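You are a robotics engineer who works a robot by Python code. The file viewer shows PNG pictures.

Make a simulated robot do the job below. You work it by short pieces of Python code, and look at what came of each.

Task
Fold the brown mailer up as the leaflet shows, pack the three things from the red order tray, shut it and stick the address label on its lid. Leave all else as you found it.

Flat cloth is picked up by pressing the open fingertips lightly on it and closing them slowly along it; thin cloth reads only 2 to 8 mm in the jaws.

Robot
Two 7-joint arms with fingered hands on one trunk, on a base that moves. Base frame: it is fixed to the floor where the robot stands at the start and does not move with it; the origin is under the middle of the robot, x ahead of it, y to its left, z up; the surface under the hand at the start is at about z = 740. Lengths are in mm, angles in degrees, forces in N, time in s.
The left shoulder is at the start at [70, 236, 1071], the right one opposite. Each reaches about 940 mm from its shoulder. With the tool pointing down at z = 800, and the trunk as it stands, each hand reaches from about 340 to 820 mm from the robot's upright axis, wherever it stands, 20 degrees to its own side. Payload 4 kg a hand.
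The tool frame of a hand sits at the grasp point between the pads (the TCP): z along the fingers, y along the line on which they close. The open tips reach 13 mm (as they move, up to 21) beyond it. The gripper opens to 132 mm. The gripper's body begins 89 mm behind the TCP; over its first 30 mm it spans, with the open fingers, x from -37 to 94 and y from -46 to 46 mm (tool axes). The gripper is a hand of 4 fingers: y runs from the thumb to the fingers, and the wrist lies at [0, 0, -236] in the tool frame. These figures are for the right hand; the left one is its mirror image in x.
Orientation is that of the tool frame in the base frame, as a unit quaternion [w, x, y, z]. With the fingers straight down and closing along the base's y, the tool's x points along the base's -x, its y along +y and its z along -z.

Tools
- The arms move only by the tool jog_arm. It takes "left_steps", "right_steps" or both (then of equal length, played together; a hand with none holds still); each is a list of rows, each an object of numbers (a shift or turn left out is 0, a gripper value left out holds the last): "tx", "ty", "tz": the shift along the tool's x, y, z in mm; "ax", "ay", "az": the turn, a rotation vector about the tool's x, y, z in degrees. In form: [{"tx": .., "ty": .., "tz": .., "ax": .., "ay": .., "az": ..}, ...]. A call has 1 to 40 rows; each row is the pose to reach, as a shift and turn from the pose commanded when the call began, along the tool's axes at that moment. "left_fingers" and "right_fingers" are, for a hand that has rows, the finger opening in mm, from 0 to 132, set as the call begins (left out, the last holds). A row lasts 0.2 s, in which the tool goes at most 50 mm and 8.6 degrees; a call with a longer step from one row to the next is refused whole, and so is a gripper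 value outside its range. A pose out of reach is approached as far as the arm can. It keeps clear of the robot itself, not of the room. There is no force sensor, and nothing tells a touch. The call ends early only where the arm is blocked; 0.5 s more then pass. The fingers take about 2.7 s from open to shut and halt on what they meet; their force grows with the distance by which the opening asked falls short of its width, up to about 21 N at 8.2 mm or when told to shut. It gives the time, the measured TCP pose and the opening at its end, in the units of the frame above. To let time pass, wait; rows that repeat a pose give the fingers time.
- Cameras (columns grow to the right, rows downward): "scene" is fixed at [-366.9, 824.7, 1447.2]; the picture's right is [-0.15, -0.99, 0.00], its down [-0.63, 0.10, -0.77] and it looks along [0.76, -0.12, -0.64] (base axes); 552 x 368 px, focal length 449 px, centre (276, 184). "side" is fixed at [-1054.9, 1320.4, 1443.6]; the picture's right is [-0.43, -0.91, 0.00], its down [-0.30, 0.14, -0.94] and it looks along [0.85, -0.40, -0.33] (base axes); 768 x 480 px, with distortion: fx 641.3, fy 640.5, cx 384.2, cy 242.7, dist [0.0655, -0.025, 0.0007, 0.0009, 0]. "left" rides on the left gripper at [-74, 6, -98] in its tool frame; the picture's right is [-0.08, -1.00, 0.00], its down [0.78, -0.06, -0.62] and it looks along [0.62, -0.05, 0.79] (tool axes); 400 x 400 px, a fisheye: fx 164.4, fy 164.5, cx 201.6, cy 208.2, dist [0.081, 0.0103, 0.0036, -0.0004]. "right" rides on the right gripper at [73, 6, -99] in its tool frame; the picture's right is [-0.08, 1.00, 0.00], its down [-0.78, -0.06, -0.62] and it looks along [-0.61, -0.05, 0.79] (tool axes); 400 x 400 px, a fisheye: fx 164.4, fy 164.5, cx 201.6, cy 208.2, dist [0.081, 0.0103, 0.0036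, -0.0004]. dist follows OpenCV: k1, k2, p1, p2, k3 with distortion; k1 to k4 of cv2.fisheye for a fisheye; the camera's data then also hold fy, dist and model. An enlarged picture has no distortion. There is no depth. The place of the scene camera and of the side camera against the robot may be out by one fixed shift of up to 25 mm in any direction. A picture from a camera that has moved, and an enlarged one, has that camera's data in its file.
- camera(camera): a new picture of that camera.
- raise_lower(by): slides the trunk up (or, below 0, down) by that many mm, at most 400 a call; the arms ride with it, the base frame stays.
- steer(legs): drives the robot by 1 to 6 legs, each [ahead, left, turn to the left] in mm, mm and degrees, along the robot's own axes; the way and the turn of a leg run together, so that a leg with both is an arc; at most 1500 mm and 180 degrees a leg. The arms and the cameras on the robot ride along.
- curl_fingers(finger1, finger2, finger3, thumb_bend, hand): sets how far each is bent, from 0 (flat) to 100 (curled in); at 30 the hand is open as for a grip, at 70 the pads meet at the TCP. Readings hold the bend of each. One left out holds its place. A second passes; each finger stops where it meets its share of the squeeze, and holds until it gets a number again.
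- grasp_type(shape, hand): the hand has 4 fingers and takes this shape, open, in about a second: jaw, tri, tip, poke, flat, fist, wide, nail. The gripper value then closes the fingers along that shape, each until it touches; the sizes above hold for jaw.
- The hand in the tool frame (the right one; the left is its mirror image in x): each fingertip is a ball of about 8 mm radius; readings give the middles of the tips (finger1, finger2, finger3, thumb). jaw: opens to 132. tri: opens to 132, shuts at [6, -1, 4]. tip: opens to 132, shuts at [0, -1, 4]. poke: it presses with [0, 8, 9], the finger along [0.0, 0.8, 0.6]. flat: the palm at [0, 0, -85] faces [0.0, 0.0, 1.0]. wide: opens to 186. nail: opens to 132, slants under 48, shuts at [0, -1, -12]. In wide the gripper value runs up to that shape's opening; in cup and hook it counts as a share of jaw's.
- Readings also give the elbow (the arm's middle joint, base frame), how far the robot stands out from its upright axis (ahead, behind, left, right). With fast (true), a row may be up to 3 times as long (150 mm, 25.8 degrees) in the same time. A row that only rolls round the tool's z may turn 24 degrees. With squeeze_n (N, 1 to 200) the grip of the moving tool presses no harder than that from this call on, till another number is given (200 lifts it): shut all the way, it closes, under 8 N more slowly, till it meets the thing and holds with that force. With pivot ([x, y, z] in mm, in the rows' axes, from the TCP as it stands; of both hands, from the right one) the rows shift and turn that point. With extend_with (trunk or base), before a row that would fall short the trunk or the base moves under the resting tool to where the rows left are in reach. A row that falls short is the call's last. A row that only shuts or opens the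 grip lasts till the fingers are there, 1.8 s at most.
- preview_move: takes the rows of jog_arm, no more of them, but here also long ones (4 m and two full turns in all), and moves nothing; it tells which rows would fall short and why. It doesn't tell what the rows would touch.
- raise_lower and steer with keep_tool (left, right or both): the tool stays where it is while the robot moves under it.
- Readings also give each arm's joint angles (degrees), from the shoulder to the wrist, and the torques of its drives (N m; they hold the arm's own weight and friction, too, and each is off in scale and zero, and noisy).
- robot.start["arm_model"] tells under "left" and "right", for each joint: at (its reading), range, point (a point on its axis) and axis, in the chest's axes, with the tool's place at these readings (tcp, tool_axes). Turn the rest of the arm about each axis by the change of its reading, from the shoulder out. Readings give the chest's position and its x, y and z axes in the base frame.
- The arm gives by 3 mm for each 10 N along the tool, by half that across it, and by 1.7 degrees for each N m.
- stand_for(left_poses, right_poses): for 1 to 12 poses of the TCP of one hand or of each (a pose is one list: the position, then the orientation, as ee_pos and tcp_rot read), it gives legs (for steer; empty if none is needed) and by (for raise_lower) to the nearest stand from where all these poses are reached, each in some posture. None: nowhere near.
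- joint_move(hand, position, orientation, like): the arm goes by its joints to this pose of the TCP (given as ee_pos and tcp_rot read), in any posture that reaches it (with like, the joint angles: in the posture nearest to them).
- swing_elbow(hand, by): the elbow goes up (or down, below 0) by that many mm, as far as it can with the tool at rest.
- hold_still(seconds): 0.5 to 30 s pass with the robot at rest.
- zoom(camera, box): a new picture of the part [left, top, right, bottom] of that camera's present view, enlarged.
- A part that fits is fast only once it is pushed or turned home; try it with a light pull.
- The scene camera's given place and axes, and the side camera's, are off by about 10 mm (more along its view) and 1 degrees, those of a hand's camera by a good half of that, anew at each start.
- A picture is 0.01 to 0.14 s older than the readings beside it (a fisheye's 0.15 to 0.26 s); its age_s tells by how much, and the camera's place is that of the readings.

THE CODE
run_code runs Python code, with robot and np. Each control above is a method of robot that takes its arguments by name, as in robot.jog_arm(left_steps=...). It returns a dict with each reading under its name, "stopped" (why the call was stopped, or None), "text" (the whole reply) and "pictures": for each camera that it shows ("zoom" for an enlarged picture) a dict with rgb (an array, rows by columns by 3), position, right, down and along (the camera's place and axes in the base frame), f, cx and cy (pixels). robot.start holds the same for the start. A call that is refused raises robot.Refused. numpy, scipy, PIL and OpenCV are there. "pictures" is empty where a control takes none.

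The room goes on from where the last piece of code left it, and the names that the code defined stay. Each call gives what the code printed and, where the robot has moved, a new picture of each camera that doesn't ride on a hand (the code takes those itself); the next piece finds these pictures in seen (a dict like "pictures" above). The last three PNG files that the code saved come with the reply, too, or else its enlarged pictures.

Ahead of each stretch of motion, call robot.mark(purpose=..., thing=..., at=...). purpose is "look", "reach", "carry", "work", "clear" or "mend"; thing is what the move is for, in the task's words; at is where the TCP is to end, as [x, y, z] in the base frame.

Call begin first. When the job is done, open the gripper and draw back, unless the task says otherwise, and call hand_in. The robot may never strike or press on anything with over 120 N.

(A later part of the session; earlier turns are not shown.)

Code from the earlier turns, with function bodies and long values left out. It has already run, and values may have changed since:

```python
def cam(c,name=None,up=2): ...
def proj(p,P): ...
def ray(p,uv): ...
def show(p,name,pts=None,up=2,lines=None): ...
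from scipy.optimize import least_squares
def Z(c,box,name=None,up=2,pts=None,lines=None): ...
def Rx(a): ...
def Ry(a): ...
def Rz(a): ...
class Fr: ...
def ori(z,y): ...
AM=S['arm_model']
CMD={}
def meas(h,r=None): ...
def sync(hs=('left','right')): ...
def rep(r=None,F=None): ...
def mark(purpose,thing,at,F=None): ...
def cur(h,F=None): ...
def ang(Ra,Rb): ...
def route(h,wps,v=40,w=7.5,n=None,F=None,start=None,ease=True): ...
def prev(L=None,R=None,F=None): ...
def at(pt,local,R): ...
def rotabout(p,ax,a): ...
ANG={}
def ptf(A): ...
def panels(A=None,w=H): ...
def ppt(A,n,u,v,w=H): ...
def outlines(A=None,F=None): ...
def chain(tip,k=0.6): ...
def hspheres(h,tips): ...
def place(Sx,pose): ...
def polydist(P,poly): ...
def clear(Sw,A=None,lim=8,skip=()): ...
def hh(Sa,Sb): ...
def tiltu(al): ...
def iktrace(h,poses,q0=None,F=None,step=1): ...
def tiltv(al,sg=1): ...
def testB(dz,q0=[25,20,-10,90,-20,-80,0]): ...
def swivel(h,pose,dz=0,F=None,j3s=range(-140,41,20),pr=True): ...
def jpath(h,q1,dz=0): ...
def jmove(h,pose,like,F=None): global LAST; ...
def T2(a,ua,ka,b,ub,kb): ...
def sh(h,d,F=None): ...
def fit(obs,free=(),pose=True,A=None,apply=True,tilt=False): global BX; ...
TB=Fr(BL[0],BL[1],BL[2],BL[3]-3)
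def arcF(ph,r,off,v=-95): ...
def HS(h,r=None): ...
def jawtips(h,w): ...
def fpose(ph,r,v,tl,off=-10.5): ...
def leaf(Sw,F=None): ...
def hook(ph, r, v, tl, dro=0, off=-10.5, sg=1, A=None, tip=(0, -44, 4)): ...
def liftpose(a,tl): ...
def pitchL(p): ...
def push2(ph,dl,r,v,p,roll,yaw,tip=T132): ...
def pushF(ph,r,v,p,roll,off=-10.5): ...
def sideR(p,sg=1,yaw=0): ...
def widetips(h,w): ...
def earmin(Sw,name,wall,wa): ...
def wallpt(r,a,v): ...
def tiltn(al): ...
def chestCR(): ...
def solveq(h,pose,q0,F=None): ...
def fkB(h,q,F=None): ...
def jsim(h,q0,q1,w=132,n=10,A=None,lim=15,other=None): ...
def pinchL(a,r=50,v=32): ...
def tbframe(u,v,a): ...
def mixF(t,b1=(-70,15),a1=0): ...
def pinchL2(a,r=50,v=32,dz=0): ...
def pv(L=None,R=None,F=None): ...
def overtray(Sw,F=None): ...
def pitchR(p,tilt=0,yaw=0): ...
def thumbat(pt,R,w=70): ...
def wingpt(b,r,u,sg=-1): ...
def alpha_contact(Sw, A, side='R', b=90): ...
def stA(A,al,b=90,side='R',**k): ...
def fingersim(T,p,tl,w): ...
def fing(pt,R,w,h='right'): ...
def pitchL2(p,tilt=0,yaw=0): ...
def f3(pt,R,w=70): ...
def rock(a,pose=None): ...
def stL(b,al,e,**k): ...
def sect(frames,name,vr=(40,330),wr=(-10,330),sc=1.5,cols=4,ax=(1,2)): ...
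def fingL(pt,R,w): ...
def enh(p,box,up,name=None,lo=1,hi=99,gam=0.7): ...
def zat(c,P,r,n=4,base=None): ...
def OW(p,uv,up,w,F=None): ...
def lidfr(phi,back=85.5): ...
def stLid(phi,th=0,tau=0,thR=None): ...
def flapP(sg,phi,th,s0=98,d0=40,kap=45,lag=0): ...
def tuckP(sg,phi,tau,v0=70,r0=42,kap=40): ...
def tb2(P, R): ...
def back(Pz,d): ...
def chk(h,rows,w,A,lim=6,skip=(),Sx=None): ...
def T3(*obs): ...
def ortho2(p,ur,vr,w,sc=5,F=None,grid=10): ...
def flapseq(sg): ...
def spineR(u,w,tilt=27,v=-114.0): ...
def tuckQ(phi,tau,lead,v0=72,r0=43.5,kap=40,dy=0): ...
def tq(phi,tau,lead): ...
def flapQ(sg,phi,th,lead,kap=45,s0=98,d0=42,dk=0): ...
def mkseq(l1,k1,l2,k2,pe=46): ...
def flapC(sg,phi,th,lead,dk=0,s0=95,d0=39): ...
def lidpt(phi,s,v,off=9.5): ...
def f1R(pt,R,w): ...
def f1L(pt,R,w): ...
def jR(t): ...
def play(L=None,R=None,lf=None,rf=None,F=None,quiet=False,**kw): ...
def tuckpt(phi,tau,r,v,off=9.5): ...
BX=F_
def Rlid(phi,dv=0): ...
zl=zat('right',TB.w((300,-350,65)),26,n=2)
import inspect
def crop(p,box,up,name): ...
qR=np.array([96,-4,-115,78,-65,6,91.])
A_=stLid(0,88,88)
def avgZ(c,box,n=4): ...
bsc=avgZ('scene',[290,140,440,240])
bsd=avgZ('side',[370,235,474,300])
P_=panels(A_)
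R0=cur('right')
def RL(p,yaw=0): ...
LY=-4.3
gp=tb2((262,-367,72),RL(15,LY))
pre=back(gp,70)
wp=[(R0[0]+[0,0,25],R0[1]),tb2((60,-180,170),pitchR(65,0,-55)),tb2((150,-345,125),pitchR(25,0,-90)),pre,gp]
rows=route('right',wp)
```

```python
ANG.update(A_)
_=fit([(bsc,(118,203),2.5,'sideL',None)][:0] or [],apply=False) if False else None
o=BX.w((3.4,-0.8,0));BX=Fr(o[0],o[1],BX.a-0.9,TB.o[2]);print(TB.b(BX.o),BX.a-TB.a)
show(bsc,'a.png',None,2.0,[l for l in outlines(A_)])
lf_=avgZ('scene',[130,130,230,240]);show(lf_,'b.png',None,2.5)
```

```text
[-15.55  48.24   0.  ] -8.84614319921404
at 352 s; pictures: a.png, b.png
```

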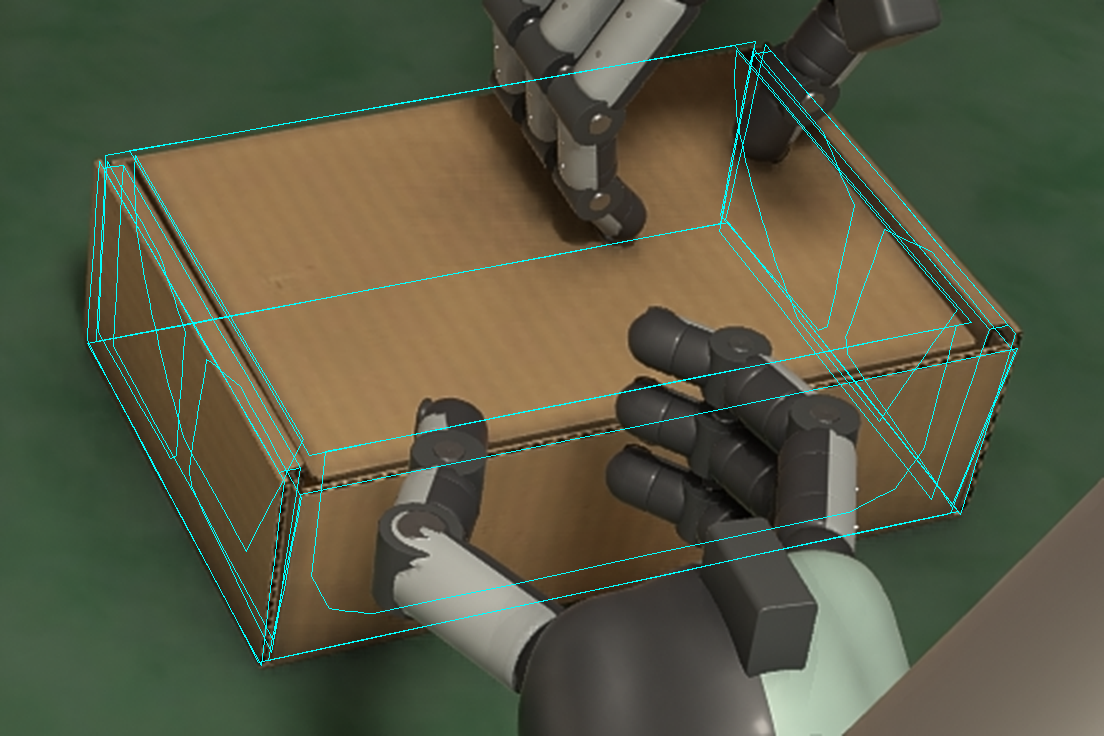

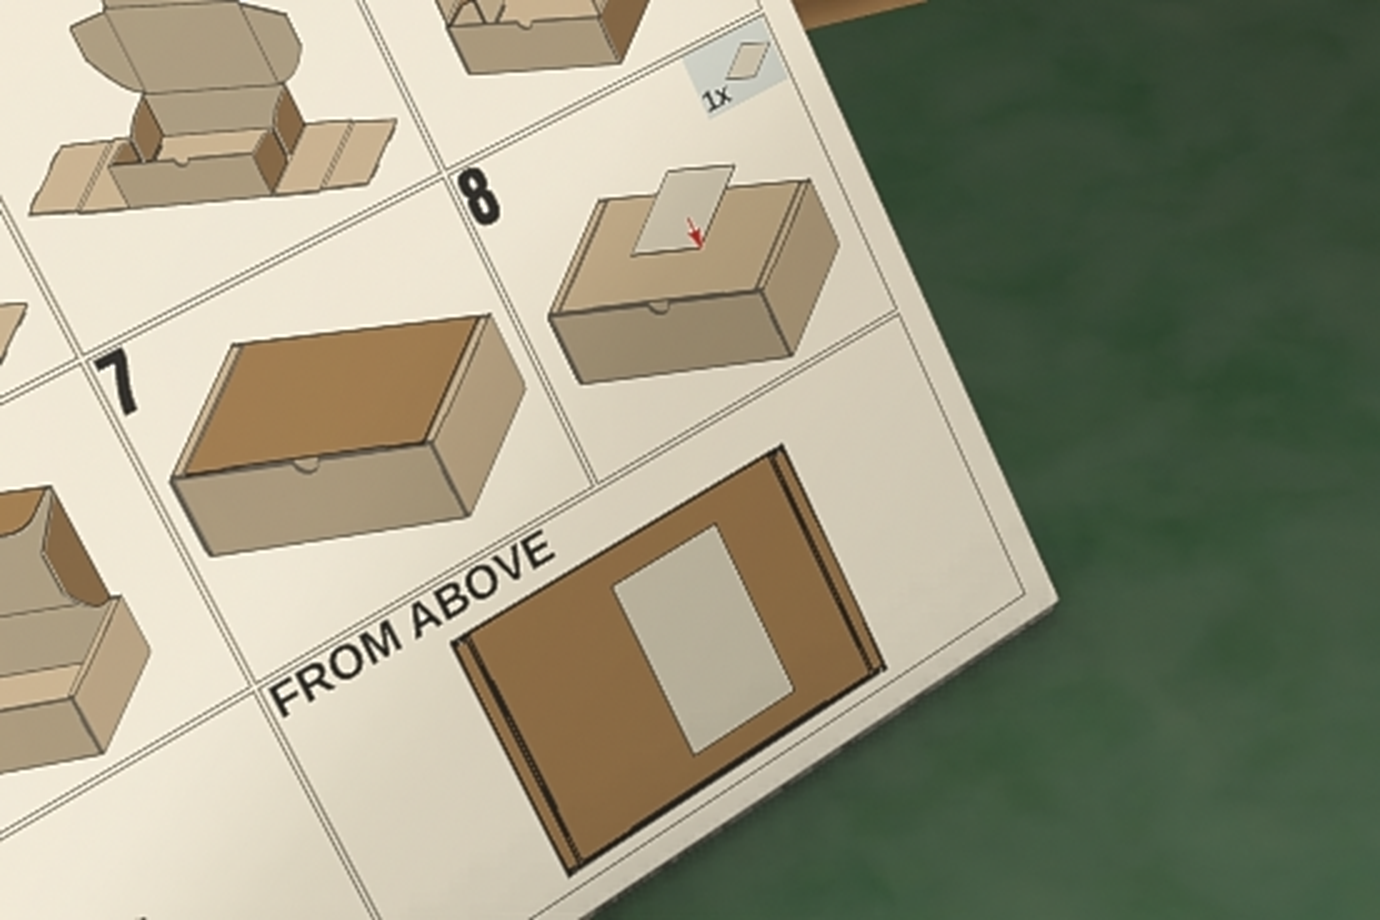

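```python
R0=cur('right');L0=cur('left');print(R0[0],L0[0])
gp=tb2((264,-367,72),RL(15,LY));pre=back(gp,70)
def longrows(P): return [(np.asarray(p,float),r) for p,r in P]
for p in (20,30,40):
    pl_=(np.array([-40,-20.4,105.]),RL(p))
    print(p);swivel('right',pl_,j3s=range(-120,21,20))
up1=(gp[0]+[-20,0,45],gp[1])
pl_=(np.array([-40,-20.4,105.]),RL(30))
hov=(pl_[0]+[0,0,45],pl_[1])
rows2=route('right',[up1,tb2((110,-230,160),RL(22,-3)),hov,pl_],start=gp)
iktrace('right',rows2,q0=[30,29,-48,70,21,-23,46],step=2)
seq=[(R0[0]+[0,0,25],R0[1]),tb2((60,-180,170),pitchR(65,0,-55)),tb2((150,-345,125),pitchR(25,0,-90)),pre,gp,up1,tb2((110,-230,160),RL(22,-3)),hov,pl_]
print(pv(R=seq))
Lh=(np.array([55,-20.4,130.]),ori((0,0,-1),(-1,0,0)))
print('left');swivel('left',Lh,j3s=range(-120,21,20))
rowsL=route('left',[(np.array([-70,70,165.]),pitchL2(90,55,-30)),Lh]);print(len(rowsL),pv(L=rowsL));iktrace('left',rowsL,step=2)
```

```text
[ 20.9  -53.57  85.92] [-135.04   68.55  132.2 ]
20
right m  3 [  63   -8 -120   94    7 -112  116] [-104. -316.  318.]
right m  0 [  51   -5 -100   92  -42 -115  145] [-138. -332.  262.]
30
right m  5 [  64   -6 -120   96   34 -110   90] [ -99. -323.  322.]
right m  6 [  53   -1 -100   98  -16 -109  120] [-123. -354.  270.]
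right m  0 [  39   -5  -80   92  -64 -115  147] [-178. -338.  221.]
40
right m  2 [  65   -8 -120   94   65 -113   61] [-102. -313.  324.]
right m  9 [  53    1 -100  100   15 -106   90] [-121. -364.  269.]
right m  7 [  41   -1  -80   98  -35 -108  120] [-165. -363.  224.]
0 e0.0 m54 [ 30  31 -47  74  21 -25  45] [-194. -561.  221.]
2 e0.0 m55 [ 25  34 -43  89  20 -34  41] [-216. -587.  219.]
4 e0.0 m42 [ 20  33 -43 102  27 -45  32] [-238. -584.  204.]
6 e0.0 m33 [ 14  23 -44 111  42 -50  10] [-269. -533.  170.]
8 e0.0 m26 [  6   5 -42 113  58 -44 -19] [-330. -430.  139.]
10 e0.0 m12 [ -1 -11 -48 111  68 -32 -34] [-387. -341.  147.]
12 e0.0 m1 [ -6 -22 -55 104  74 -22 -37] [-426. -284.  172.]
14 e7.1 m0 [ -2 -23 -64  96  84 -22 -32] [-408. -271.  176.]
16 e4.4 m0 [ -1 -23 -64  91  84 -23 -26] [-406. -271.  176.]
17 e0.0 m0 [ -1 -23 -64  88  83 -22 -23] [-406. -271.  176.]
every row is in reach
left
left m 20 [ 103   18 -120   86  -64   14  -30] [-140.  158.  553.]
left m  4 [  91   21 -100   82  -80    3  -37] [-142.  176.  492.]
18 left hand would fall short: row 16, 17, 18 (row 16: the arm would meet the other arm; short by 5.0 mm and 2.0 degrees; the last pose is in reach with the trunk moved by -350.0 mm; with extend_with the robot looks for a place from 
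0 e0.0 m14 [-22  64 -56 130  55   1 -63] [-553.  322.  326.]
2 e0.0 m8 [ -4  79 -66 136  45 -12 -53] [-504.  363.  399.]
4 e0.0 m6 [  8  88 -58 138  15 -18 -33] [-489.  375.  457.]
6 e0.0 m10 [ 13  84 -41 134 -19 -16 -20] [-474.  375.  444.]
8 e0.0 m16 [ 44  75 -58 128 -43 -13 -18] [-418.  370.  424.]
10 e0.0 m23 [ 75  66 -84 121 -54  -8 -17] [-339.  355.  454.]
12 e0.0 m25 [  92   52 -101  112  -59   -2  -19] [-262.  318.  496.]
14 e0.0 m23 [ 100   37 -111  101  -61    5  -22] [-196.  255.  534.]
16 e0.0 m21 [ 103   21 -119   89  -63   13  -28] [-149.  176.  553.]
17 e0.0 m20 [ 103   18 -120   86  -64   15  -30] [-140.  157.  554.]
at 352 s; pictures: scene, side
```

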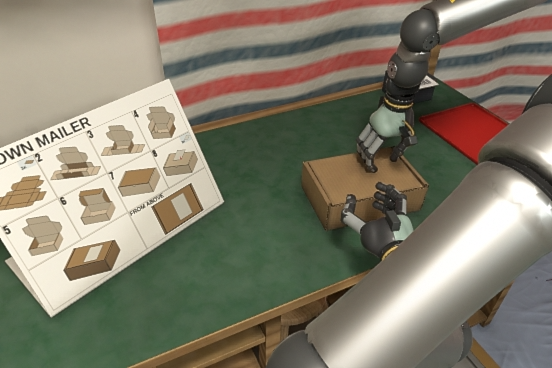

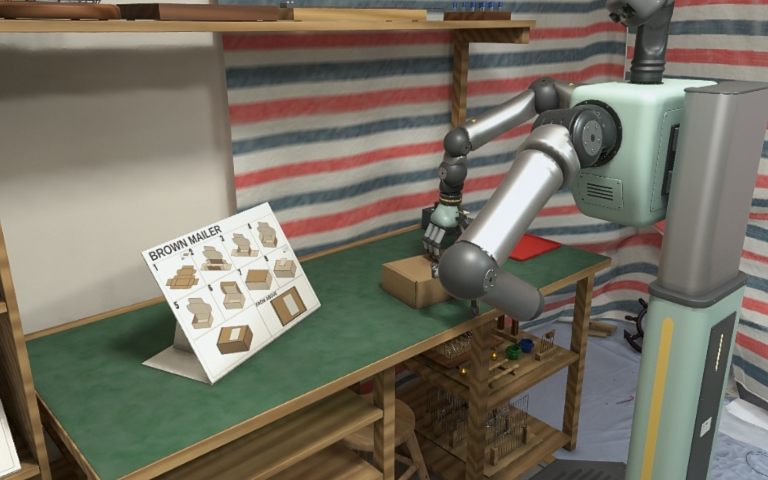

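```python
def RG(s,yaw,m=0,ly=0):  # label slope s (far end down), grip yaw in the label's plane, extra pitch m
    return Rz(ly)@Ry(s)@pitchR(m,0,-90+yaw)
print(RG(25,0)[:,2].round(2))
for yaw in (20,25,30):
    gp=tb2((266,-367,72),RG(0,yaw,12,LY));pre=back(gp,70)
    pl_=(np.array([57-99*np.cos(np.radians(24)),-20.4,77+99*np.sin(np.radians(24))]),RG(24,yaw))
    print('yaw',yaw,'pick');swivel('right',gp,j3s=range(-120,-19,20))
    print('place');swivel('right',pl_,j3s=range(-120,-19,20))
```

```text
[ 0.91  0.   -0.42]
yaw 20 pick
right m 27 [  65   38 -120   59   35  -11   96] [-104. -587.  346.]
right m 47 [  56   41 -100   61   29   -6   83] [-126. -599.  319.]
right m 60 [ 47  41 -80  62  21  -1  71] [-149. -603.  291.]
right m 61 [ 38  38 -60  63  11   1  58] [-171. -596.  261.]
right m 56 [ 30  33 -40  64   1   3  44] [-191. -577.  231.]
right m 48 [ 25  25 -20  63 -11   1  28] [-208. -544.  204.]
place
right m 21 [  73    2 -120  109  -19  -94  142] [ -65. -370.  368.]
right m 10 [ 13   2 -80 103  74 -40  -2] [-309. -399.  145.]
right m 16 [ -7  -7 -60 106  55 -27 -14] [-423. -369.  143.]
yaw 25 pick
right m 27 [  65   38 -120   56   36   -4   96] [-105. -587.  344.]
right m 47 [  57   41 -100   58   28    2   84] [-126. -599.  320.]
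right m 57 [ 48  41 -80  59  18   6  71] [-146. -603.  294.]
right m 58 [ 39  39 -60  60   8   8  58] [-166. -598.  267.]
right m 57 [ 32  34 -40  60  -4   9  43] [-184. -581.  239.]
right m 49 [ 27  26 -20  59 -18   6  27] [-197. -550.  214.]
place
right m  3 [  76    0 -120  109  -44  -91  169] [ -61. -357.  387.]
right m  3 [  32    8 -100  105   81  -52   15] [-205. -423.  186.]
right m 18 [ 14   7 -80 107  66 -41   4] [-298. -429.  146.]
right m 22 [ -5  -1 -60 109  49 -31  -8] [-409. -399.  137.]
right m  4 [-25 -19 -40 111  25 -22 -25] [-523. -317.  185.]
yaw 30 pick
right m 27 [  64   37 -120   51   37    4   98] [-105. -583.  340.]
right m 47 [  57   40 -100   54   27   10   84] [-124. -596.  320.]
right m 53 [ 49  41 -80  55  16  14  71] [-142. -601.  297.]
right m 54 [ 41  39 -60  56   4  15  57] [-160. -596.  272.]
right m 54 [ 34  34 -40  56 -10  15  42] [-174. -580.  247.]
right m 50 [ 30  27 -20  54 -24  11  25] [-183. -553.  225.]
place
right m  2 [  51    9 -120  106   82  -61   35] [-125. -421.  254.]
right m 14 [  34   14 -100  108   70  -50   24] [-195. -455.  193.]
right m 26 [ 16  12 -80 110  58 -41  13] [-284. -459.  151.]
right m 27 [ -3   4 -60 111  42 -33   0] [-391. -430.  134.]
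right m 10 [-22 -13 -40 112  21 -26 -17] [-504. -351.  166.]
at 352 s; pictures: none, as the robot has not moved
```

```python
GY=25
R0=cur('right')
gp=tb2((264,-367,72),RG(0,GY,10,LY));pre=back(gp,62);pre=(pre[0]+[0,0,14],pre[1])
print(TB.b(BX.w(pre[0])))
mid=tb2((70,-190,165),pitchR(58,0,-42));mid2=tb2((160,-365,125),pitchR(22,0,-66))
rows=route('right',[(R0[0]+[0,-3,28],R0[1]),mid,mid2,pre],v=42)
print(len(rows));t=pv(R=rows);print(t)
iktrace('right',rows,step=3)
for p_ in rows[::2]:
    Sw=place(hspheres('right',jawtips('right',30)),p_);print(p_[0].round(0),round(float((Sw[:,2]-Sw[:,3]).min())),clear(Sw,A_,lim=15))
if 'every row' in t:
    mark('reach','address label',gp[0])
    play(R=rows,rf=26)
```

```text
[ 206.88 -388.58   96.77]
16
every row is in reach
0 e0.0 m16 [  98   -7 -116   77  -66    9   93] [ -62. -315.  520.]
3 e0.0 m24 [ 100   14 -110   95  -60    0  103] [ -42. -438.  532.]
6 e0.0 m28 [ 89  40 -96 104 -56  -9  98] [ -75. -592.  470.]
9 e0.0 m37 [ 56  58 -65 107 -42 -19  80] [-166. -682.  372.]
12 e0.0 m45 [ 21  55 -34  99 -19 -13  57] [-246. -688.  287.]
15 e0.0 m65 [ 20  42 -33  78  -3   5  45] [-240. -633.  235.]
[ 21. -55. 105.] 90 {'lid': ('tip1', 11.9)}
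[ 31. -80. 137.] 120 {}
[  66. -138.  156.] 135 {}
[ 108. -203.  164.] 140 {}
[ 145. -261.  162.] 134 {}
[ 182. -324.  150.] 114 {}
[ 224. -373.  131.] 89 {}
[ 274. -395.  104.] 53 {}
left tcp [-136.2   68.2  131.6] err [-1.1 -0.4 -0.6] [-0.   0.3  0.1] w 37.2 q [ -9  63 -74 128  65   2 -65] elb [-530.  333.  305.]
   tips [[-136.4, 42.2, 107.6], [-133.1, 41.3, 130.9], [-132.8, 42.0, 154.8], [-129.5, 95.8, 131.2]]
right tcp [ 285.7 -401.1   93.6] err [-1.3 -3.6 -3.1] [ 0.2  0.4 -0.3] w 25.5 q [  58   52 -107   73   36   -2   83] elb [-160. -643.  355.]
   tips [[282.5, -376.9, 113.4], [294.2, -396.8, 113.4], [304.3, -417.4, 113.9], [284.7, -401.2, 72.2]]
at 356 s; pictures: scene, side
```

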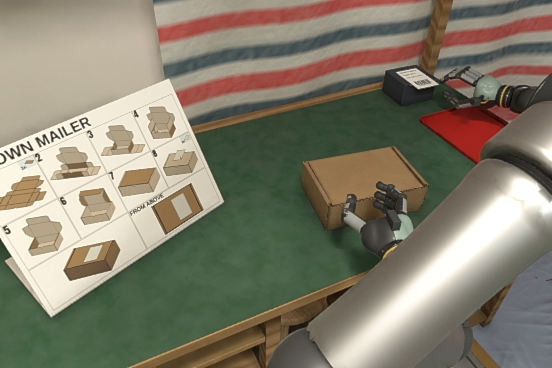

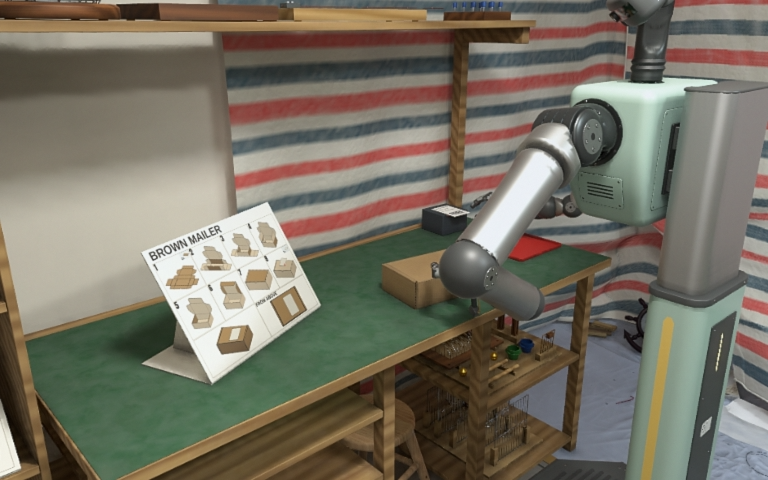

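```python
lsc=avgZ('scene',[380,52,470,112]);show(lsc,'a.png',None,2.5)
lr=zat('right',TB.w((285,-368,72)),55);show(lr,'b.png',None,2.5);print(TB.b(lr['position']))
lsd=avgZ('side',[415,190,495,240]);show(lsd,'c.png',None,1.8)
rep(F=TB)
```

```text
[  79.32 -356.64  108.75]
left tcp [-139.6  136.6  131.6] err [-1.2 -0.2 -0.6] [0.  0.3 0.1] w 37.2 q [ -9  63 -74 128  65   2 -65] elb [-488.  459.  305.]
   tips [[-143.9, 110.9, 107.6], [-140.7, 109.5, 130.9], [-140.3, 110.2, 154.8], [-128.8, 162.8, 131.2]]
right tcp [ 205.  -392.    93.6] err [-1.8 -3.4 -3.1] [ 0.3  0.4 -0.3] w 25.5 q [  58   52 -107   73   36   -2   83] elb [-273. -563.  355.]
   tips [[205.6, -367.6, 113.4], [214.2, -389.1, 113.4], [220.9, -411.0, 113.9], [204.0, -392.0, 72.2]]
at 356 s; pictures: a.png, b.png, c.png
```

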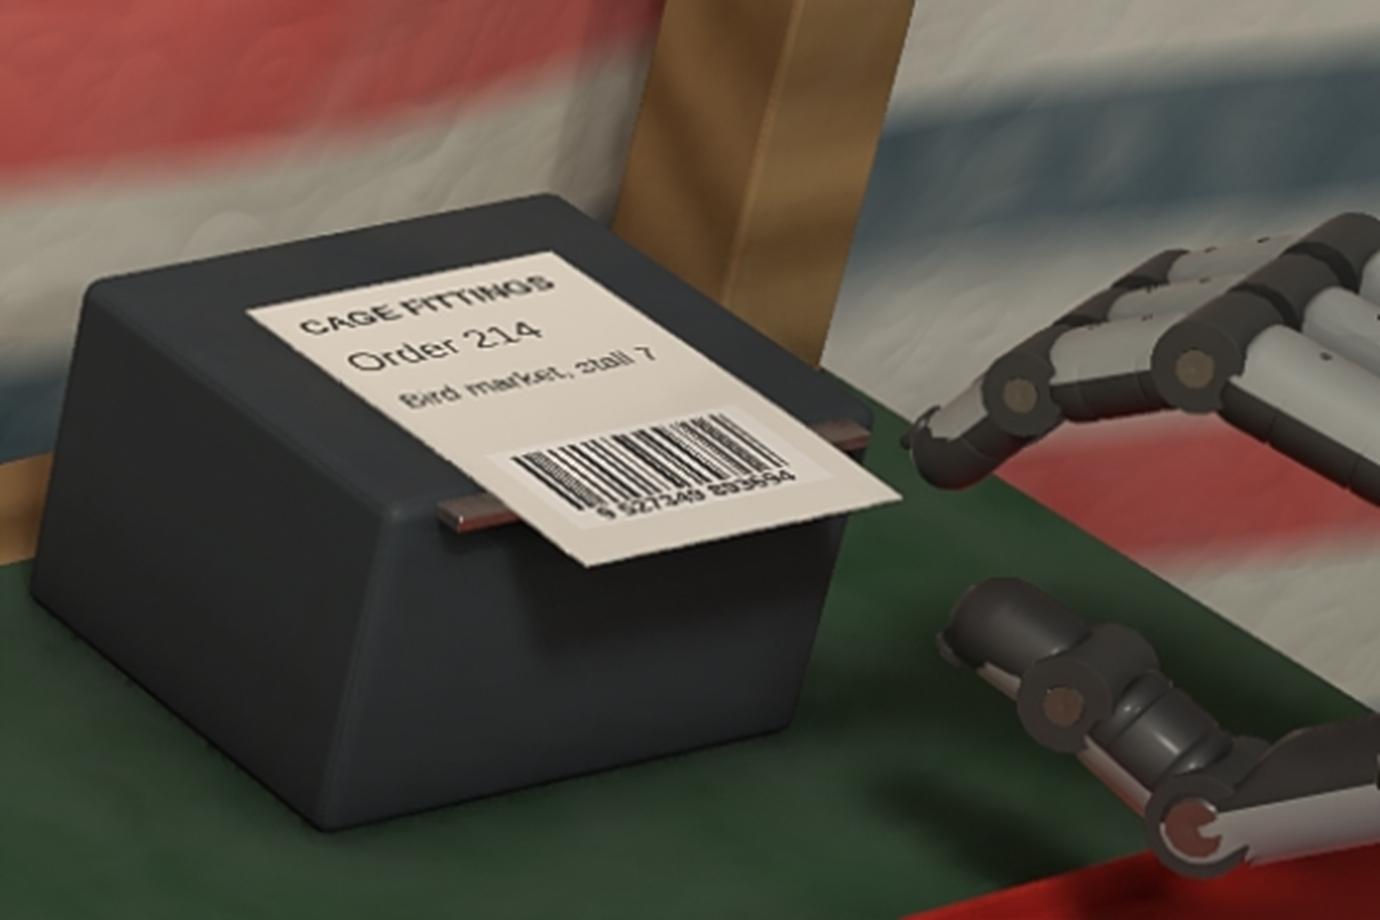

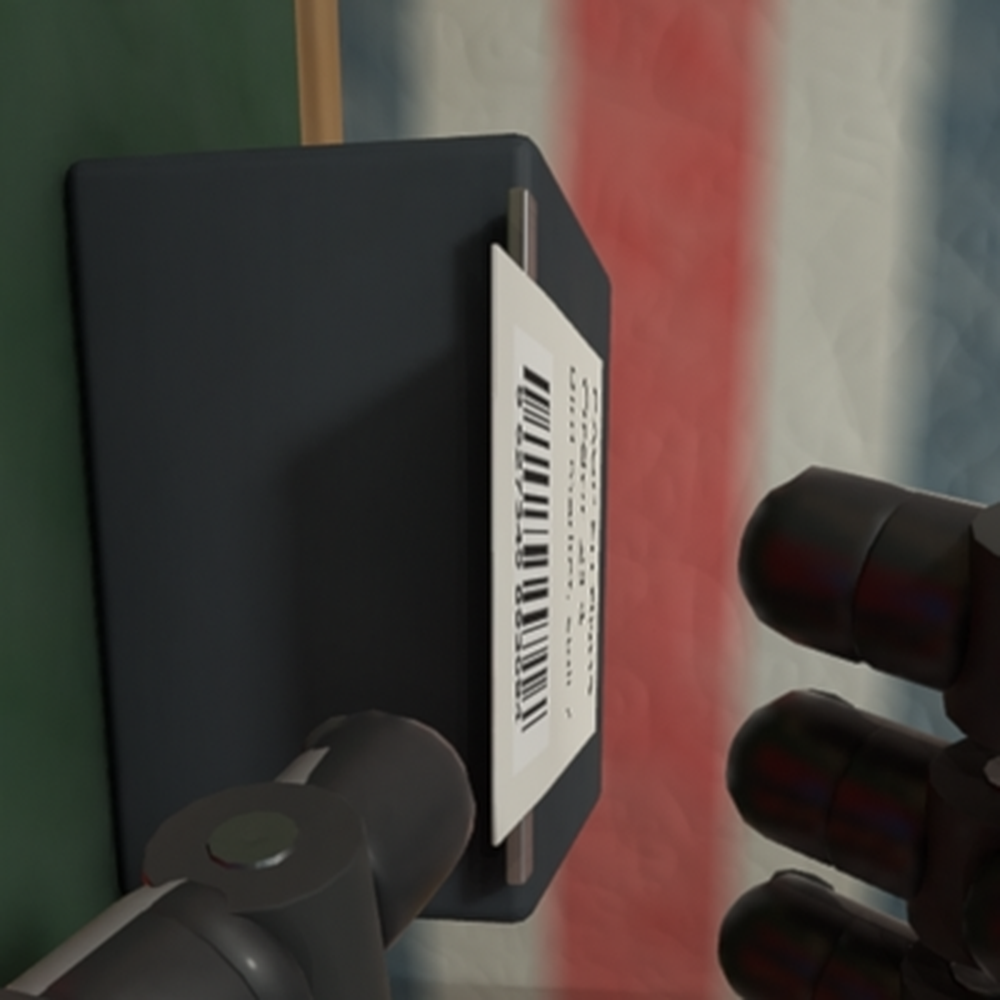

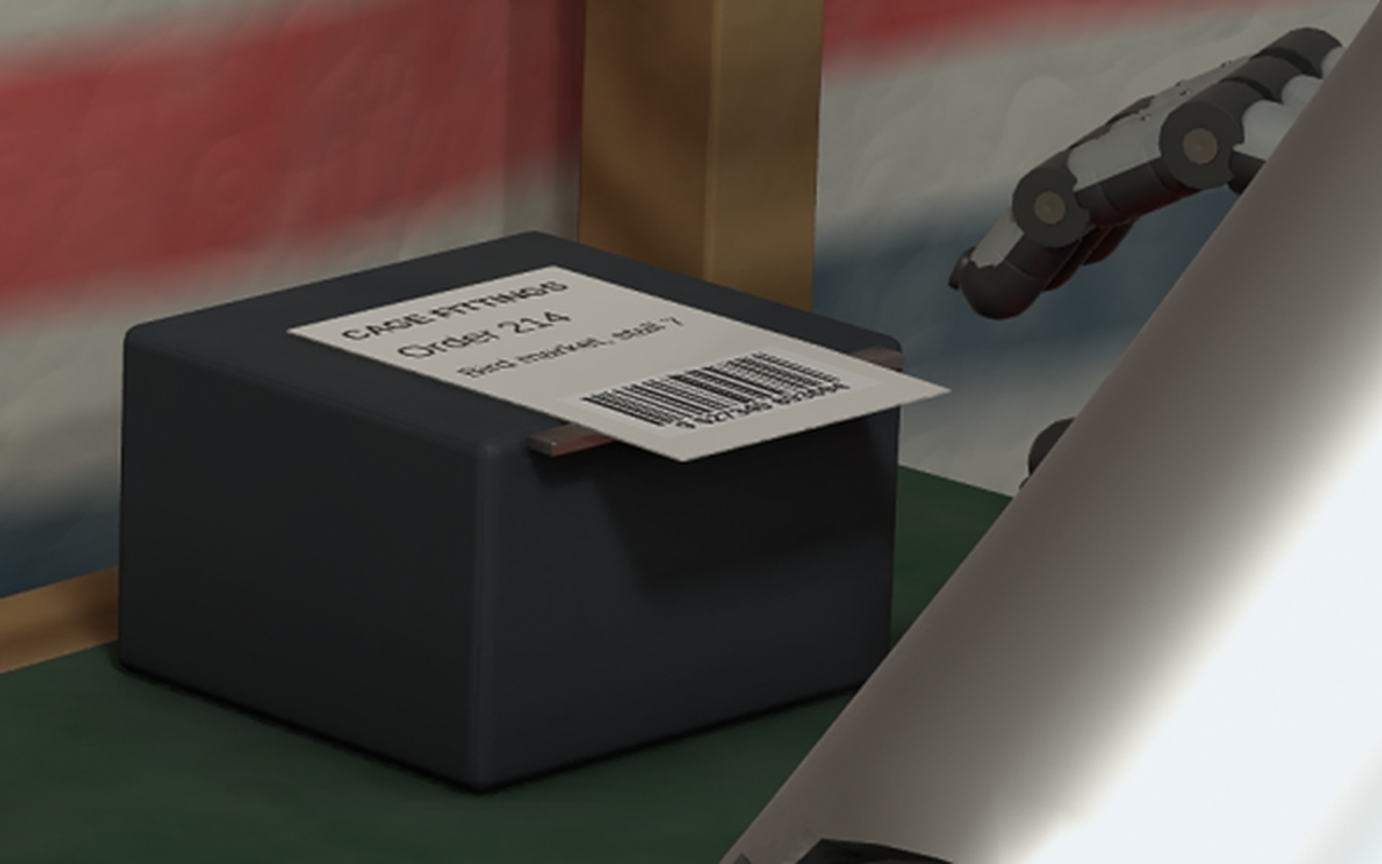

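```python
ob={'NL':[(lsc,(586,567),2.5),(lr,(492,243),2.5),(lsd,(684,461),1.8)],
'NR':[(lsc,(903,498),2.5),(lr,(495,847),2.5),(lsd,(952,391),1.8)],
'FL':[(lsc,(246,311),2.5),(lr,(602,360),2.5),(lsd,(286,330),1.8)],
'FR':[(lsc,(552,252),2.5),(lr,(595,729),2.5),(lsd,(554,266),1.8)],
'barL':[(lsc,(460,518),2.5),(lr,(526,189),2.5),(lsd,(552,445),1.8)]}
LC={}
for k,o in ob.items():
    LC[k],r=T3(*o);print(k,LC[k],r,T3(o[0],o[1]))
print([round(float(np.linalg.norm(LC[a]-LC[b])),1) for a,b in (('NL','NR'),('FL','FR'),('NL','FL'),('NR','FR'))])
r=robot.camera(camera='right');print(r['text'][:1500])
```

```text
NL [ 253.4 -329.9   74.9] [1.3 2.6 1.3] (array([ 253.4, -329.9,   75.6]), array([1.9, 1.9]))
NR [ 248.9 -404.8   75.4] [1.  2.4 1.3] (array([ 248.4, -404.7,   76.3]), array([1.7, 1.7]))
FL [ 366.9 -335.2   76.5] [1.4 3.  1.6] (array([ 366.8, -335.3,   77.4]), array([2.2, 2.2]))
FR [ 361.8 -409.9   76.8] [1.1 2.6 1.5] (array([ 361.3, -409.9,   77.7]), array([1.9, 1.9]))
barL [ 278.9 -319.6   75. ] [1.  2.7 1.7] (array([ 278.8, -319.6,   75.9]), array([1.8, 1.8]))
[75.0, 74.9, 113.6, 113.0]
taken
at 356 s; pictures: none, as the robot has not moved
```

```python
LW,LL=76,114
LOC={'NL':(-LL/2,LW/2,0),'NR':(-LL/2,-LW/2,0),'FL':(LL/2,LW/2,0),'FR':(LL/2,-LW/2,0)}
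def fitlab(obs,F,x0,tilt=False):
    def f(x):
        R=Rz(x[3])@Ry(x[4])@Rx(x[5]);r=[x[4:6]*(0.01 if tilt else 100)]
        for k,(p,uv,up) in obs:
            o,d=ray(p,(uv[0]/up-.5,uv[1]/up-.5));e=F.w(x[:3]+R@LOC[k])-o;r.append(e-d*(e@d))
        return np.concatenate(r)
    s=least_squares(f,x0);print(s.x.round(1),np.linalg.norm(s.fun[2:].reshape(-1,3),axis=1).round(1));return s.x
x0=np.array([308,-370,74,-3,0,0.])
for idx in ([0],[1],[2],[0,2],[0,1,2]):
    print(idx,end=' ');fitlab([(k,ob[k][i]) for k in LOC for i in idx],TB,x0)
print('zl',end=' ');fitlab([('NR',(zl,(121,430),2.5)),('NL',(zl,(492,397),2.5)),('FL',(zl,(807,560),2.5)),('FR',(zl,(499,583),2.5))],TB,x0)
tp=[TB.w(t) for t in [[205.6, -367.6, 113.4], [214.2, -389.1, 113.4], [220.9, -411.0, 113.9], [204.0, -392.0, 72.2]]]
print(((proj(lsc,tp)+.5)*2.5).round(0),((proj(lsd,tp)+.5)*1.8).round(0),((proj(lr,tp)+.5)*2.5).round(0))
lr2=zat('right',TB.w((285,-368,72)),55);print(TB.b(lr2['position']));show(lr2,'b.png',tp,2.5);show(lsc,'a.png',tp,2.5)
```

```text
[0] [ 304.5 -366.2   77.    -3.    -0.    -0. ] [0.6 0.4 0.4 0.3]
[1] [ 309.5 -371.2   78.1   -2.8   -0.     0. ] [0.9 0.9 1.1 0.8]
[2] [ 305.7 -367.5   75.4   -2.9   -0.     0. ] [0.6 0.5 0.5 0.4]
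[0, 2] [ 308.  -369.9   74.5   -2.9   -0.    -0. ] [0.5 0.8 0.3 0.5 0.6 0.4 0.5 0.4]
[0, 1, 2] [ 307.9 -370.1   75.8   -2.9   -0.     0. ] [1.8 2.2 2.  1.6 1.8 1.9 0.8 3.7 0.9 0.9 3.2 1. ]
zl [ 307.5 -367.6   72.6   -3.    -0.     0. ] [0.5 0.6 0.8 0.5]
[[ 961.  448.]
 [1018.  406.]
 [1082.  367.]
 [1010.  623.]] [[1005.  280.]
 [1043.  251.]
 [1090.  221.]
 [1083.  460.]] [[792. 588.]
 [777. 795.]
 [771. 972.]
 [363. 835.]]
[  79.32 -356.64  108.75]
at 356 s; pictures: b.png, a.png
```

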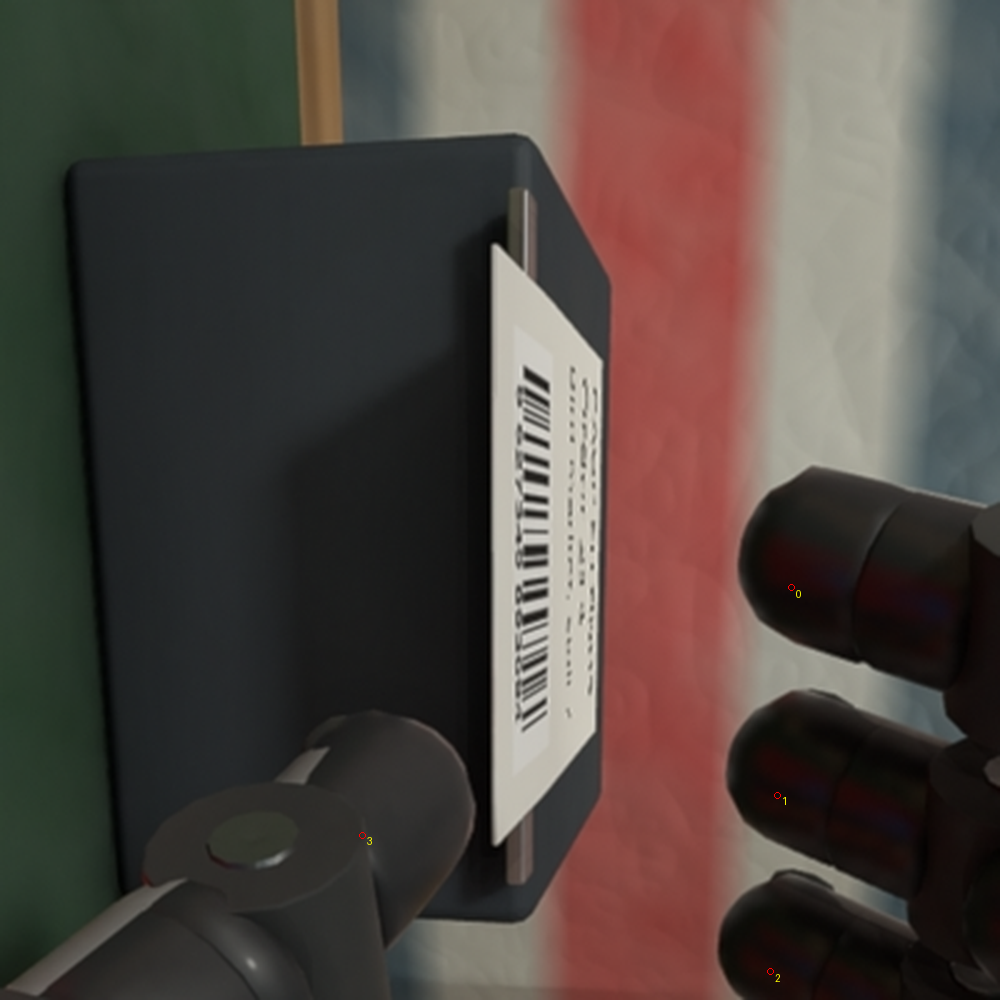

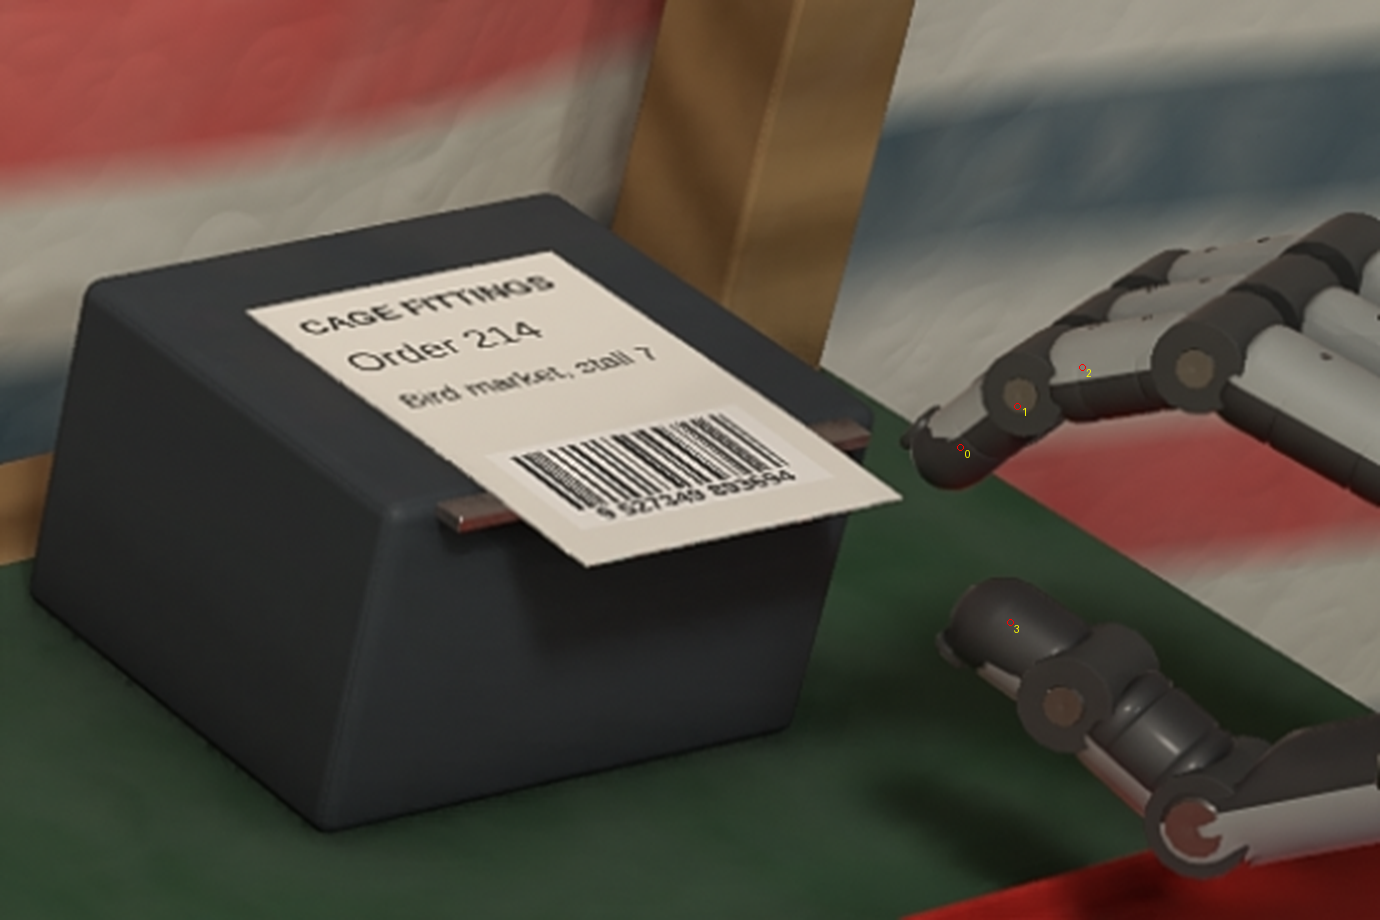

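```python
pn=cam('right')
Pm,Rm=meas('right');Pc,Rc=CMD['right']
print(Rm.T@(np.array(pn['position'])-Pm),Rc.T@(np.array(pn['position'])-Pc))
rr=robot.preview_move(right_steps=[{'tz':1}]);print(rr['text'][:1800])
```

```text
[ 73.76   6.21 -97.86] [ 71.59   3.7  -99.85]
every row is in reach
right fingertips at the last pose, as now bent (base frame): [[707.0, 173.0, 856.0], [722.0, 156.0, 856.0], [735.0, 137.0, 856.0], [714.0, 150.0, 814.0]]
at 356 s; pictures: scene, side
```

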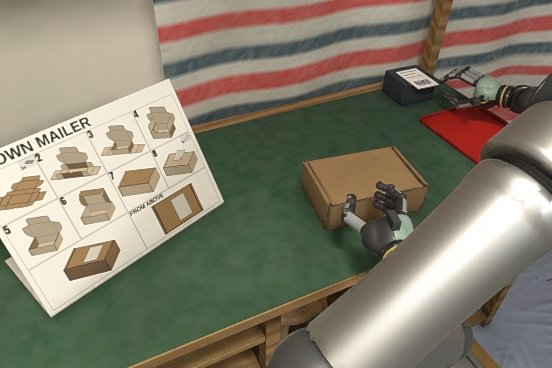

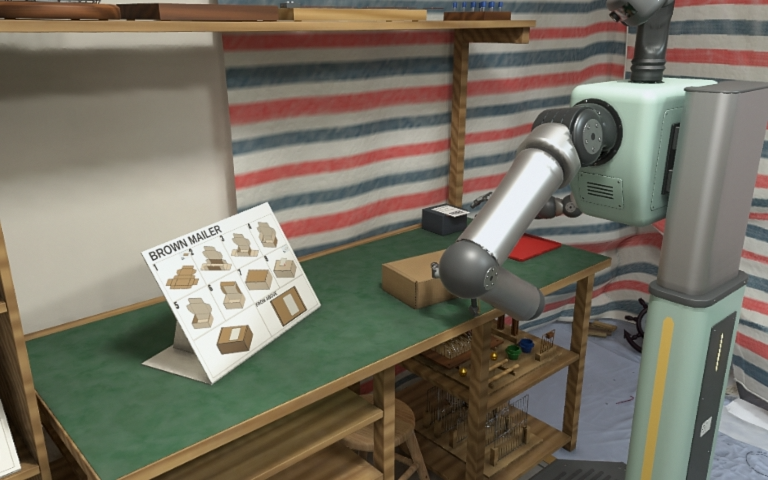

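```python
sync(['right'])
LY=-2.9;LCen=np.array([308.3,-370.3,75.8])
Rg=RG(0,GY,3,LY);pin=LCen+Rz(LY)@[-57+12.5,0,0]
gpT=at(pin,(0,-1,4.5),Rg);gp=tb2(*gpT);print(gpT[0])
rows=route('right',[back(gp,32),gp],v=16)
print(len(rows));t=pv(R=rows);print(t)
for p_ in rows:
    Sw=place(hspheres('right',jawtips('right',22)),p_);St=np.array([np.r_[TB.b(BX.w(s[:3])),s[3:]] for s in Sw]);ov=St[St[:,0]-St[:,3]<200]
    print(TB.b(BX.w(p_[0])).round(0),round(float((St[:,2]-St[:,3]).min())),round(float((ov[:,2]-ov[:,3]).min())))
if 'every row' in t:
    play(R=rows,rf=22,quiet=True);rep(F=TB)
    lr=zat('right',TB.w((275,-368,74)),45);show(lr,'b.png',None,2.5)
    lsc2=avgZ('scene',[390,58,465,108]);show(lsc2,'a.png',None,2.5)
```

```text
[ 259.74 -369.72   77.03]
6
every row is in reach
[ 209. -390.   90.] 37 37
[ 219. -386.   83.] 28 28
[ 231. -382.   79.] 21 21
[ 243. -376.   78.] 20 20
[ 254. -372.   77.] 19 22
[ 260. -370.   77.] 19 22
left tcp [-139.9  136.4  131.6] err [-1.4 -0.3 -0.6] [0.1 0.5 0.1] w 37.2 q [-10  62 -74 128  65   2 -65] elb [-487.  457.  303.]
   tips [[-144.2, 110.8, 107.6], [-140.9, 109.4, 130.9], [-140.5, 110.0, 154.8], [-129.0, 162.7, 131.2]]
right tcp [ 260.2 -366.4   76.9] err [ 0.5  3.3 -0.1] [ 0.  -0.1  0.2] w 21.9 q [  51   35 -100   44   42   10   89] elb [-234. -482.  295.]
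   tips [[256.5, -342.2, 95.9], [266.1, -363.8, 95.6], [274.1, -385.1, 95.8], [262.7, -366.5, 56.1]]
at 358 s; pictures: scene, side, b.png, a.png
```

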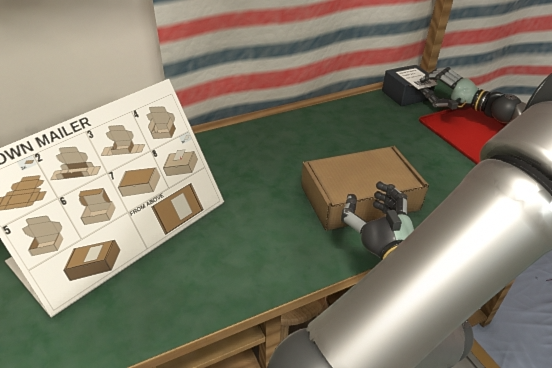

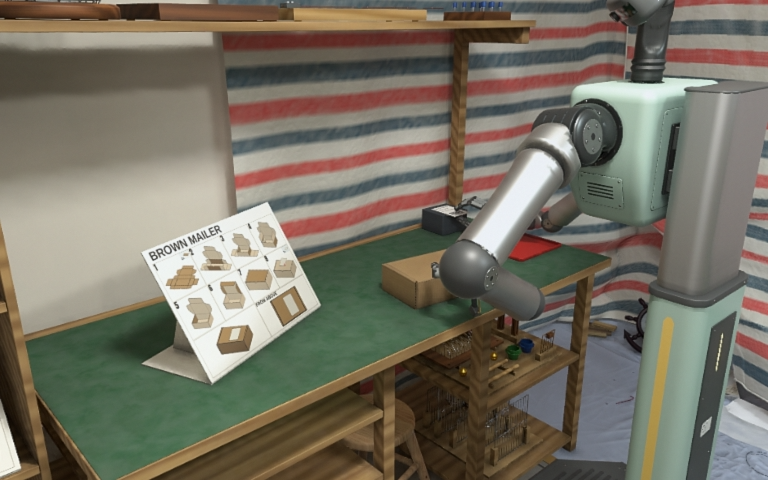

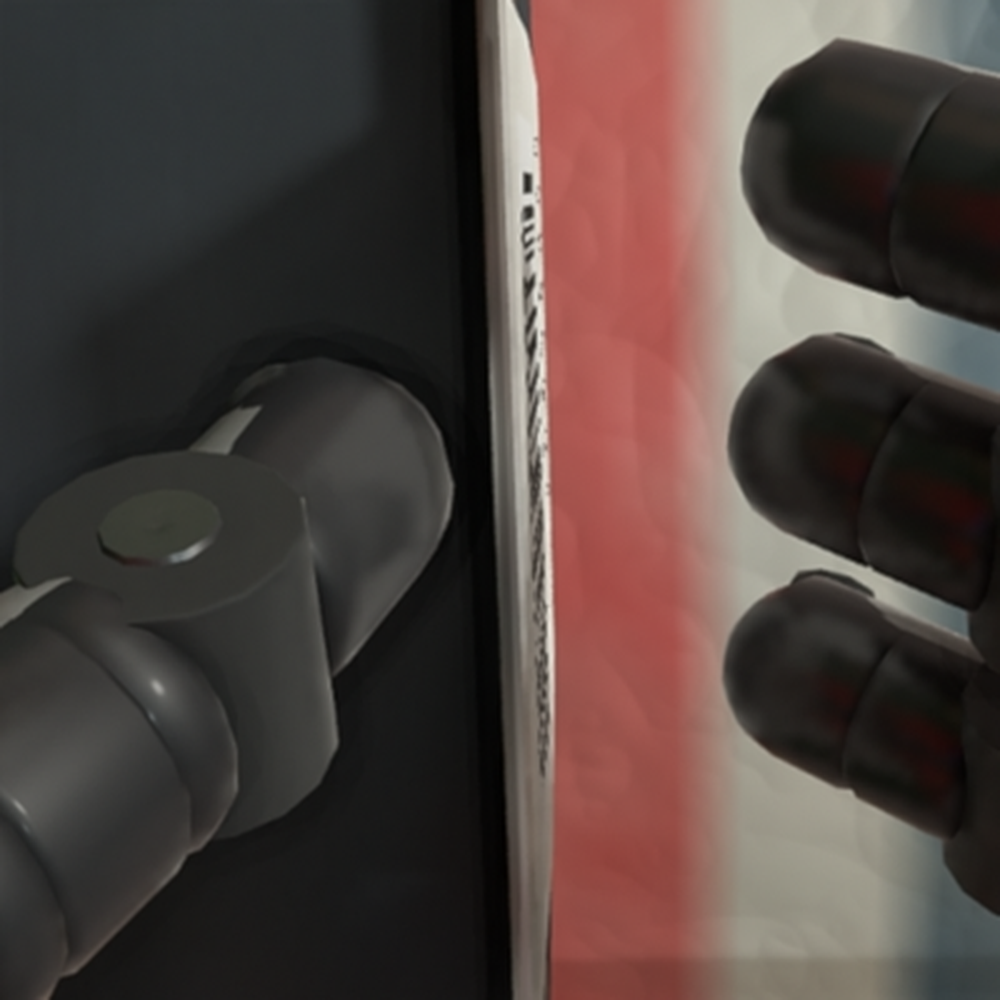

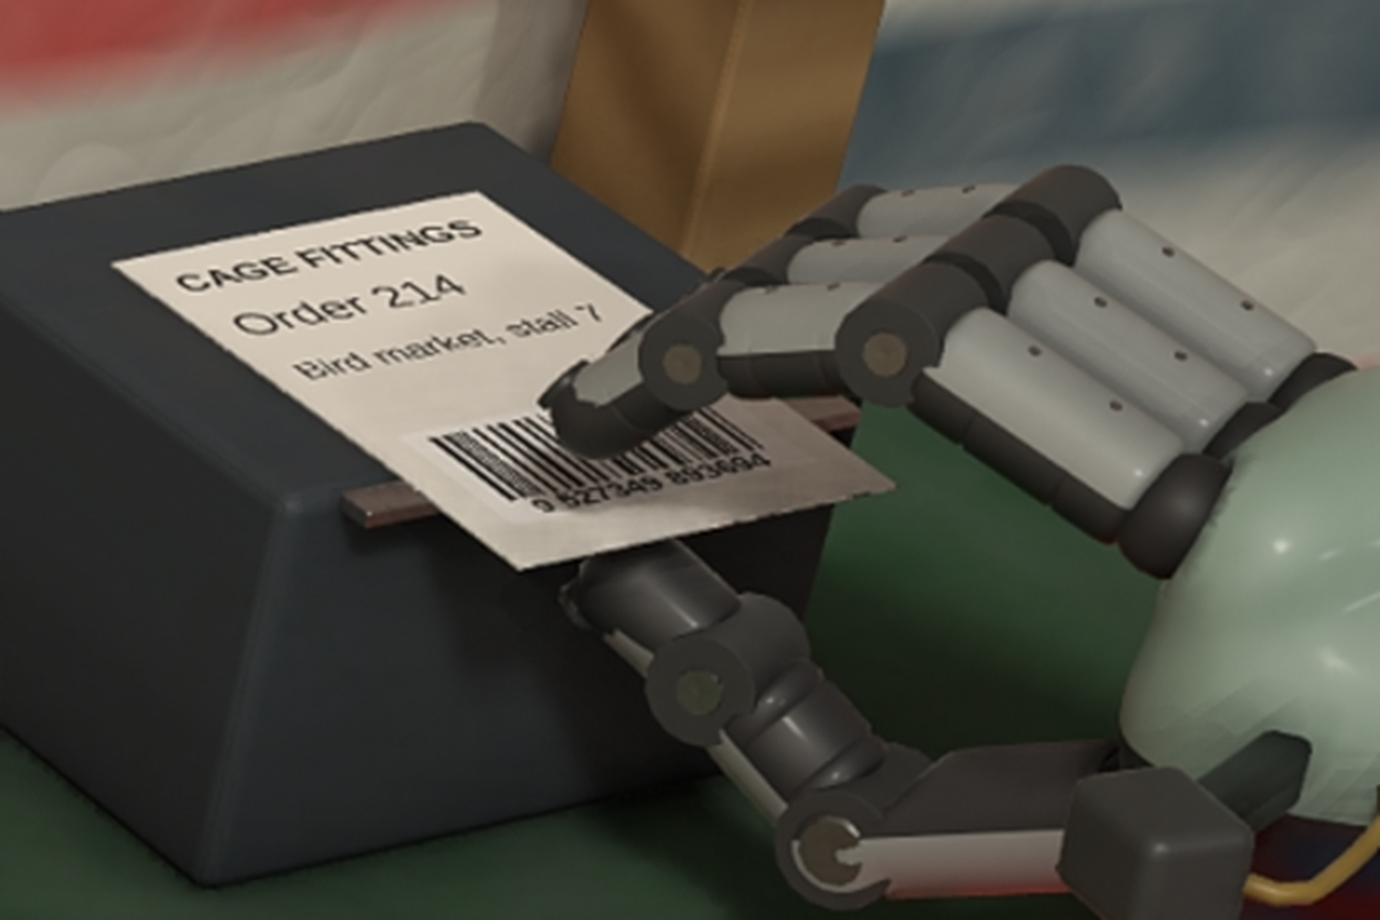

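```python
def labpts(c,R,F): return np.array([F.w(c+R@np.array(LOC[k])) for k in ('NL','NR','FR','FL','NL')])
lr=zat('right',TB.w((275,-368,74)),75);print(TB.b(lr['position']),lr['f'])
tp=[TB.w(t) for t in [[256.5, -342.2, 95.9], [266.1, -363.8, 95.6], [274.1, -385.1, 95.8], [262.7, -366.5, 56.1]]]
show(lr,'b.png',tp,2.5,[labpts(LCen,Rz(LY),TB)]);show(lr,'c.png',None,2.5)
lsd2=avgZ('side',[425,198,485,236]);show(lsd2,'a.png',tp,1.8,[labpts(LCen,Rz(LY),TB)])
```

```text
[ 132.27 -335.58   79.06] 387.1
at 358 s; pictures: b.png, c.png, a.png
```

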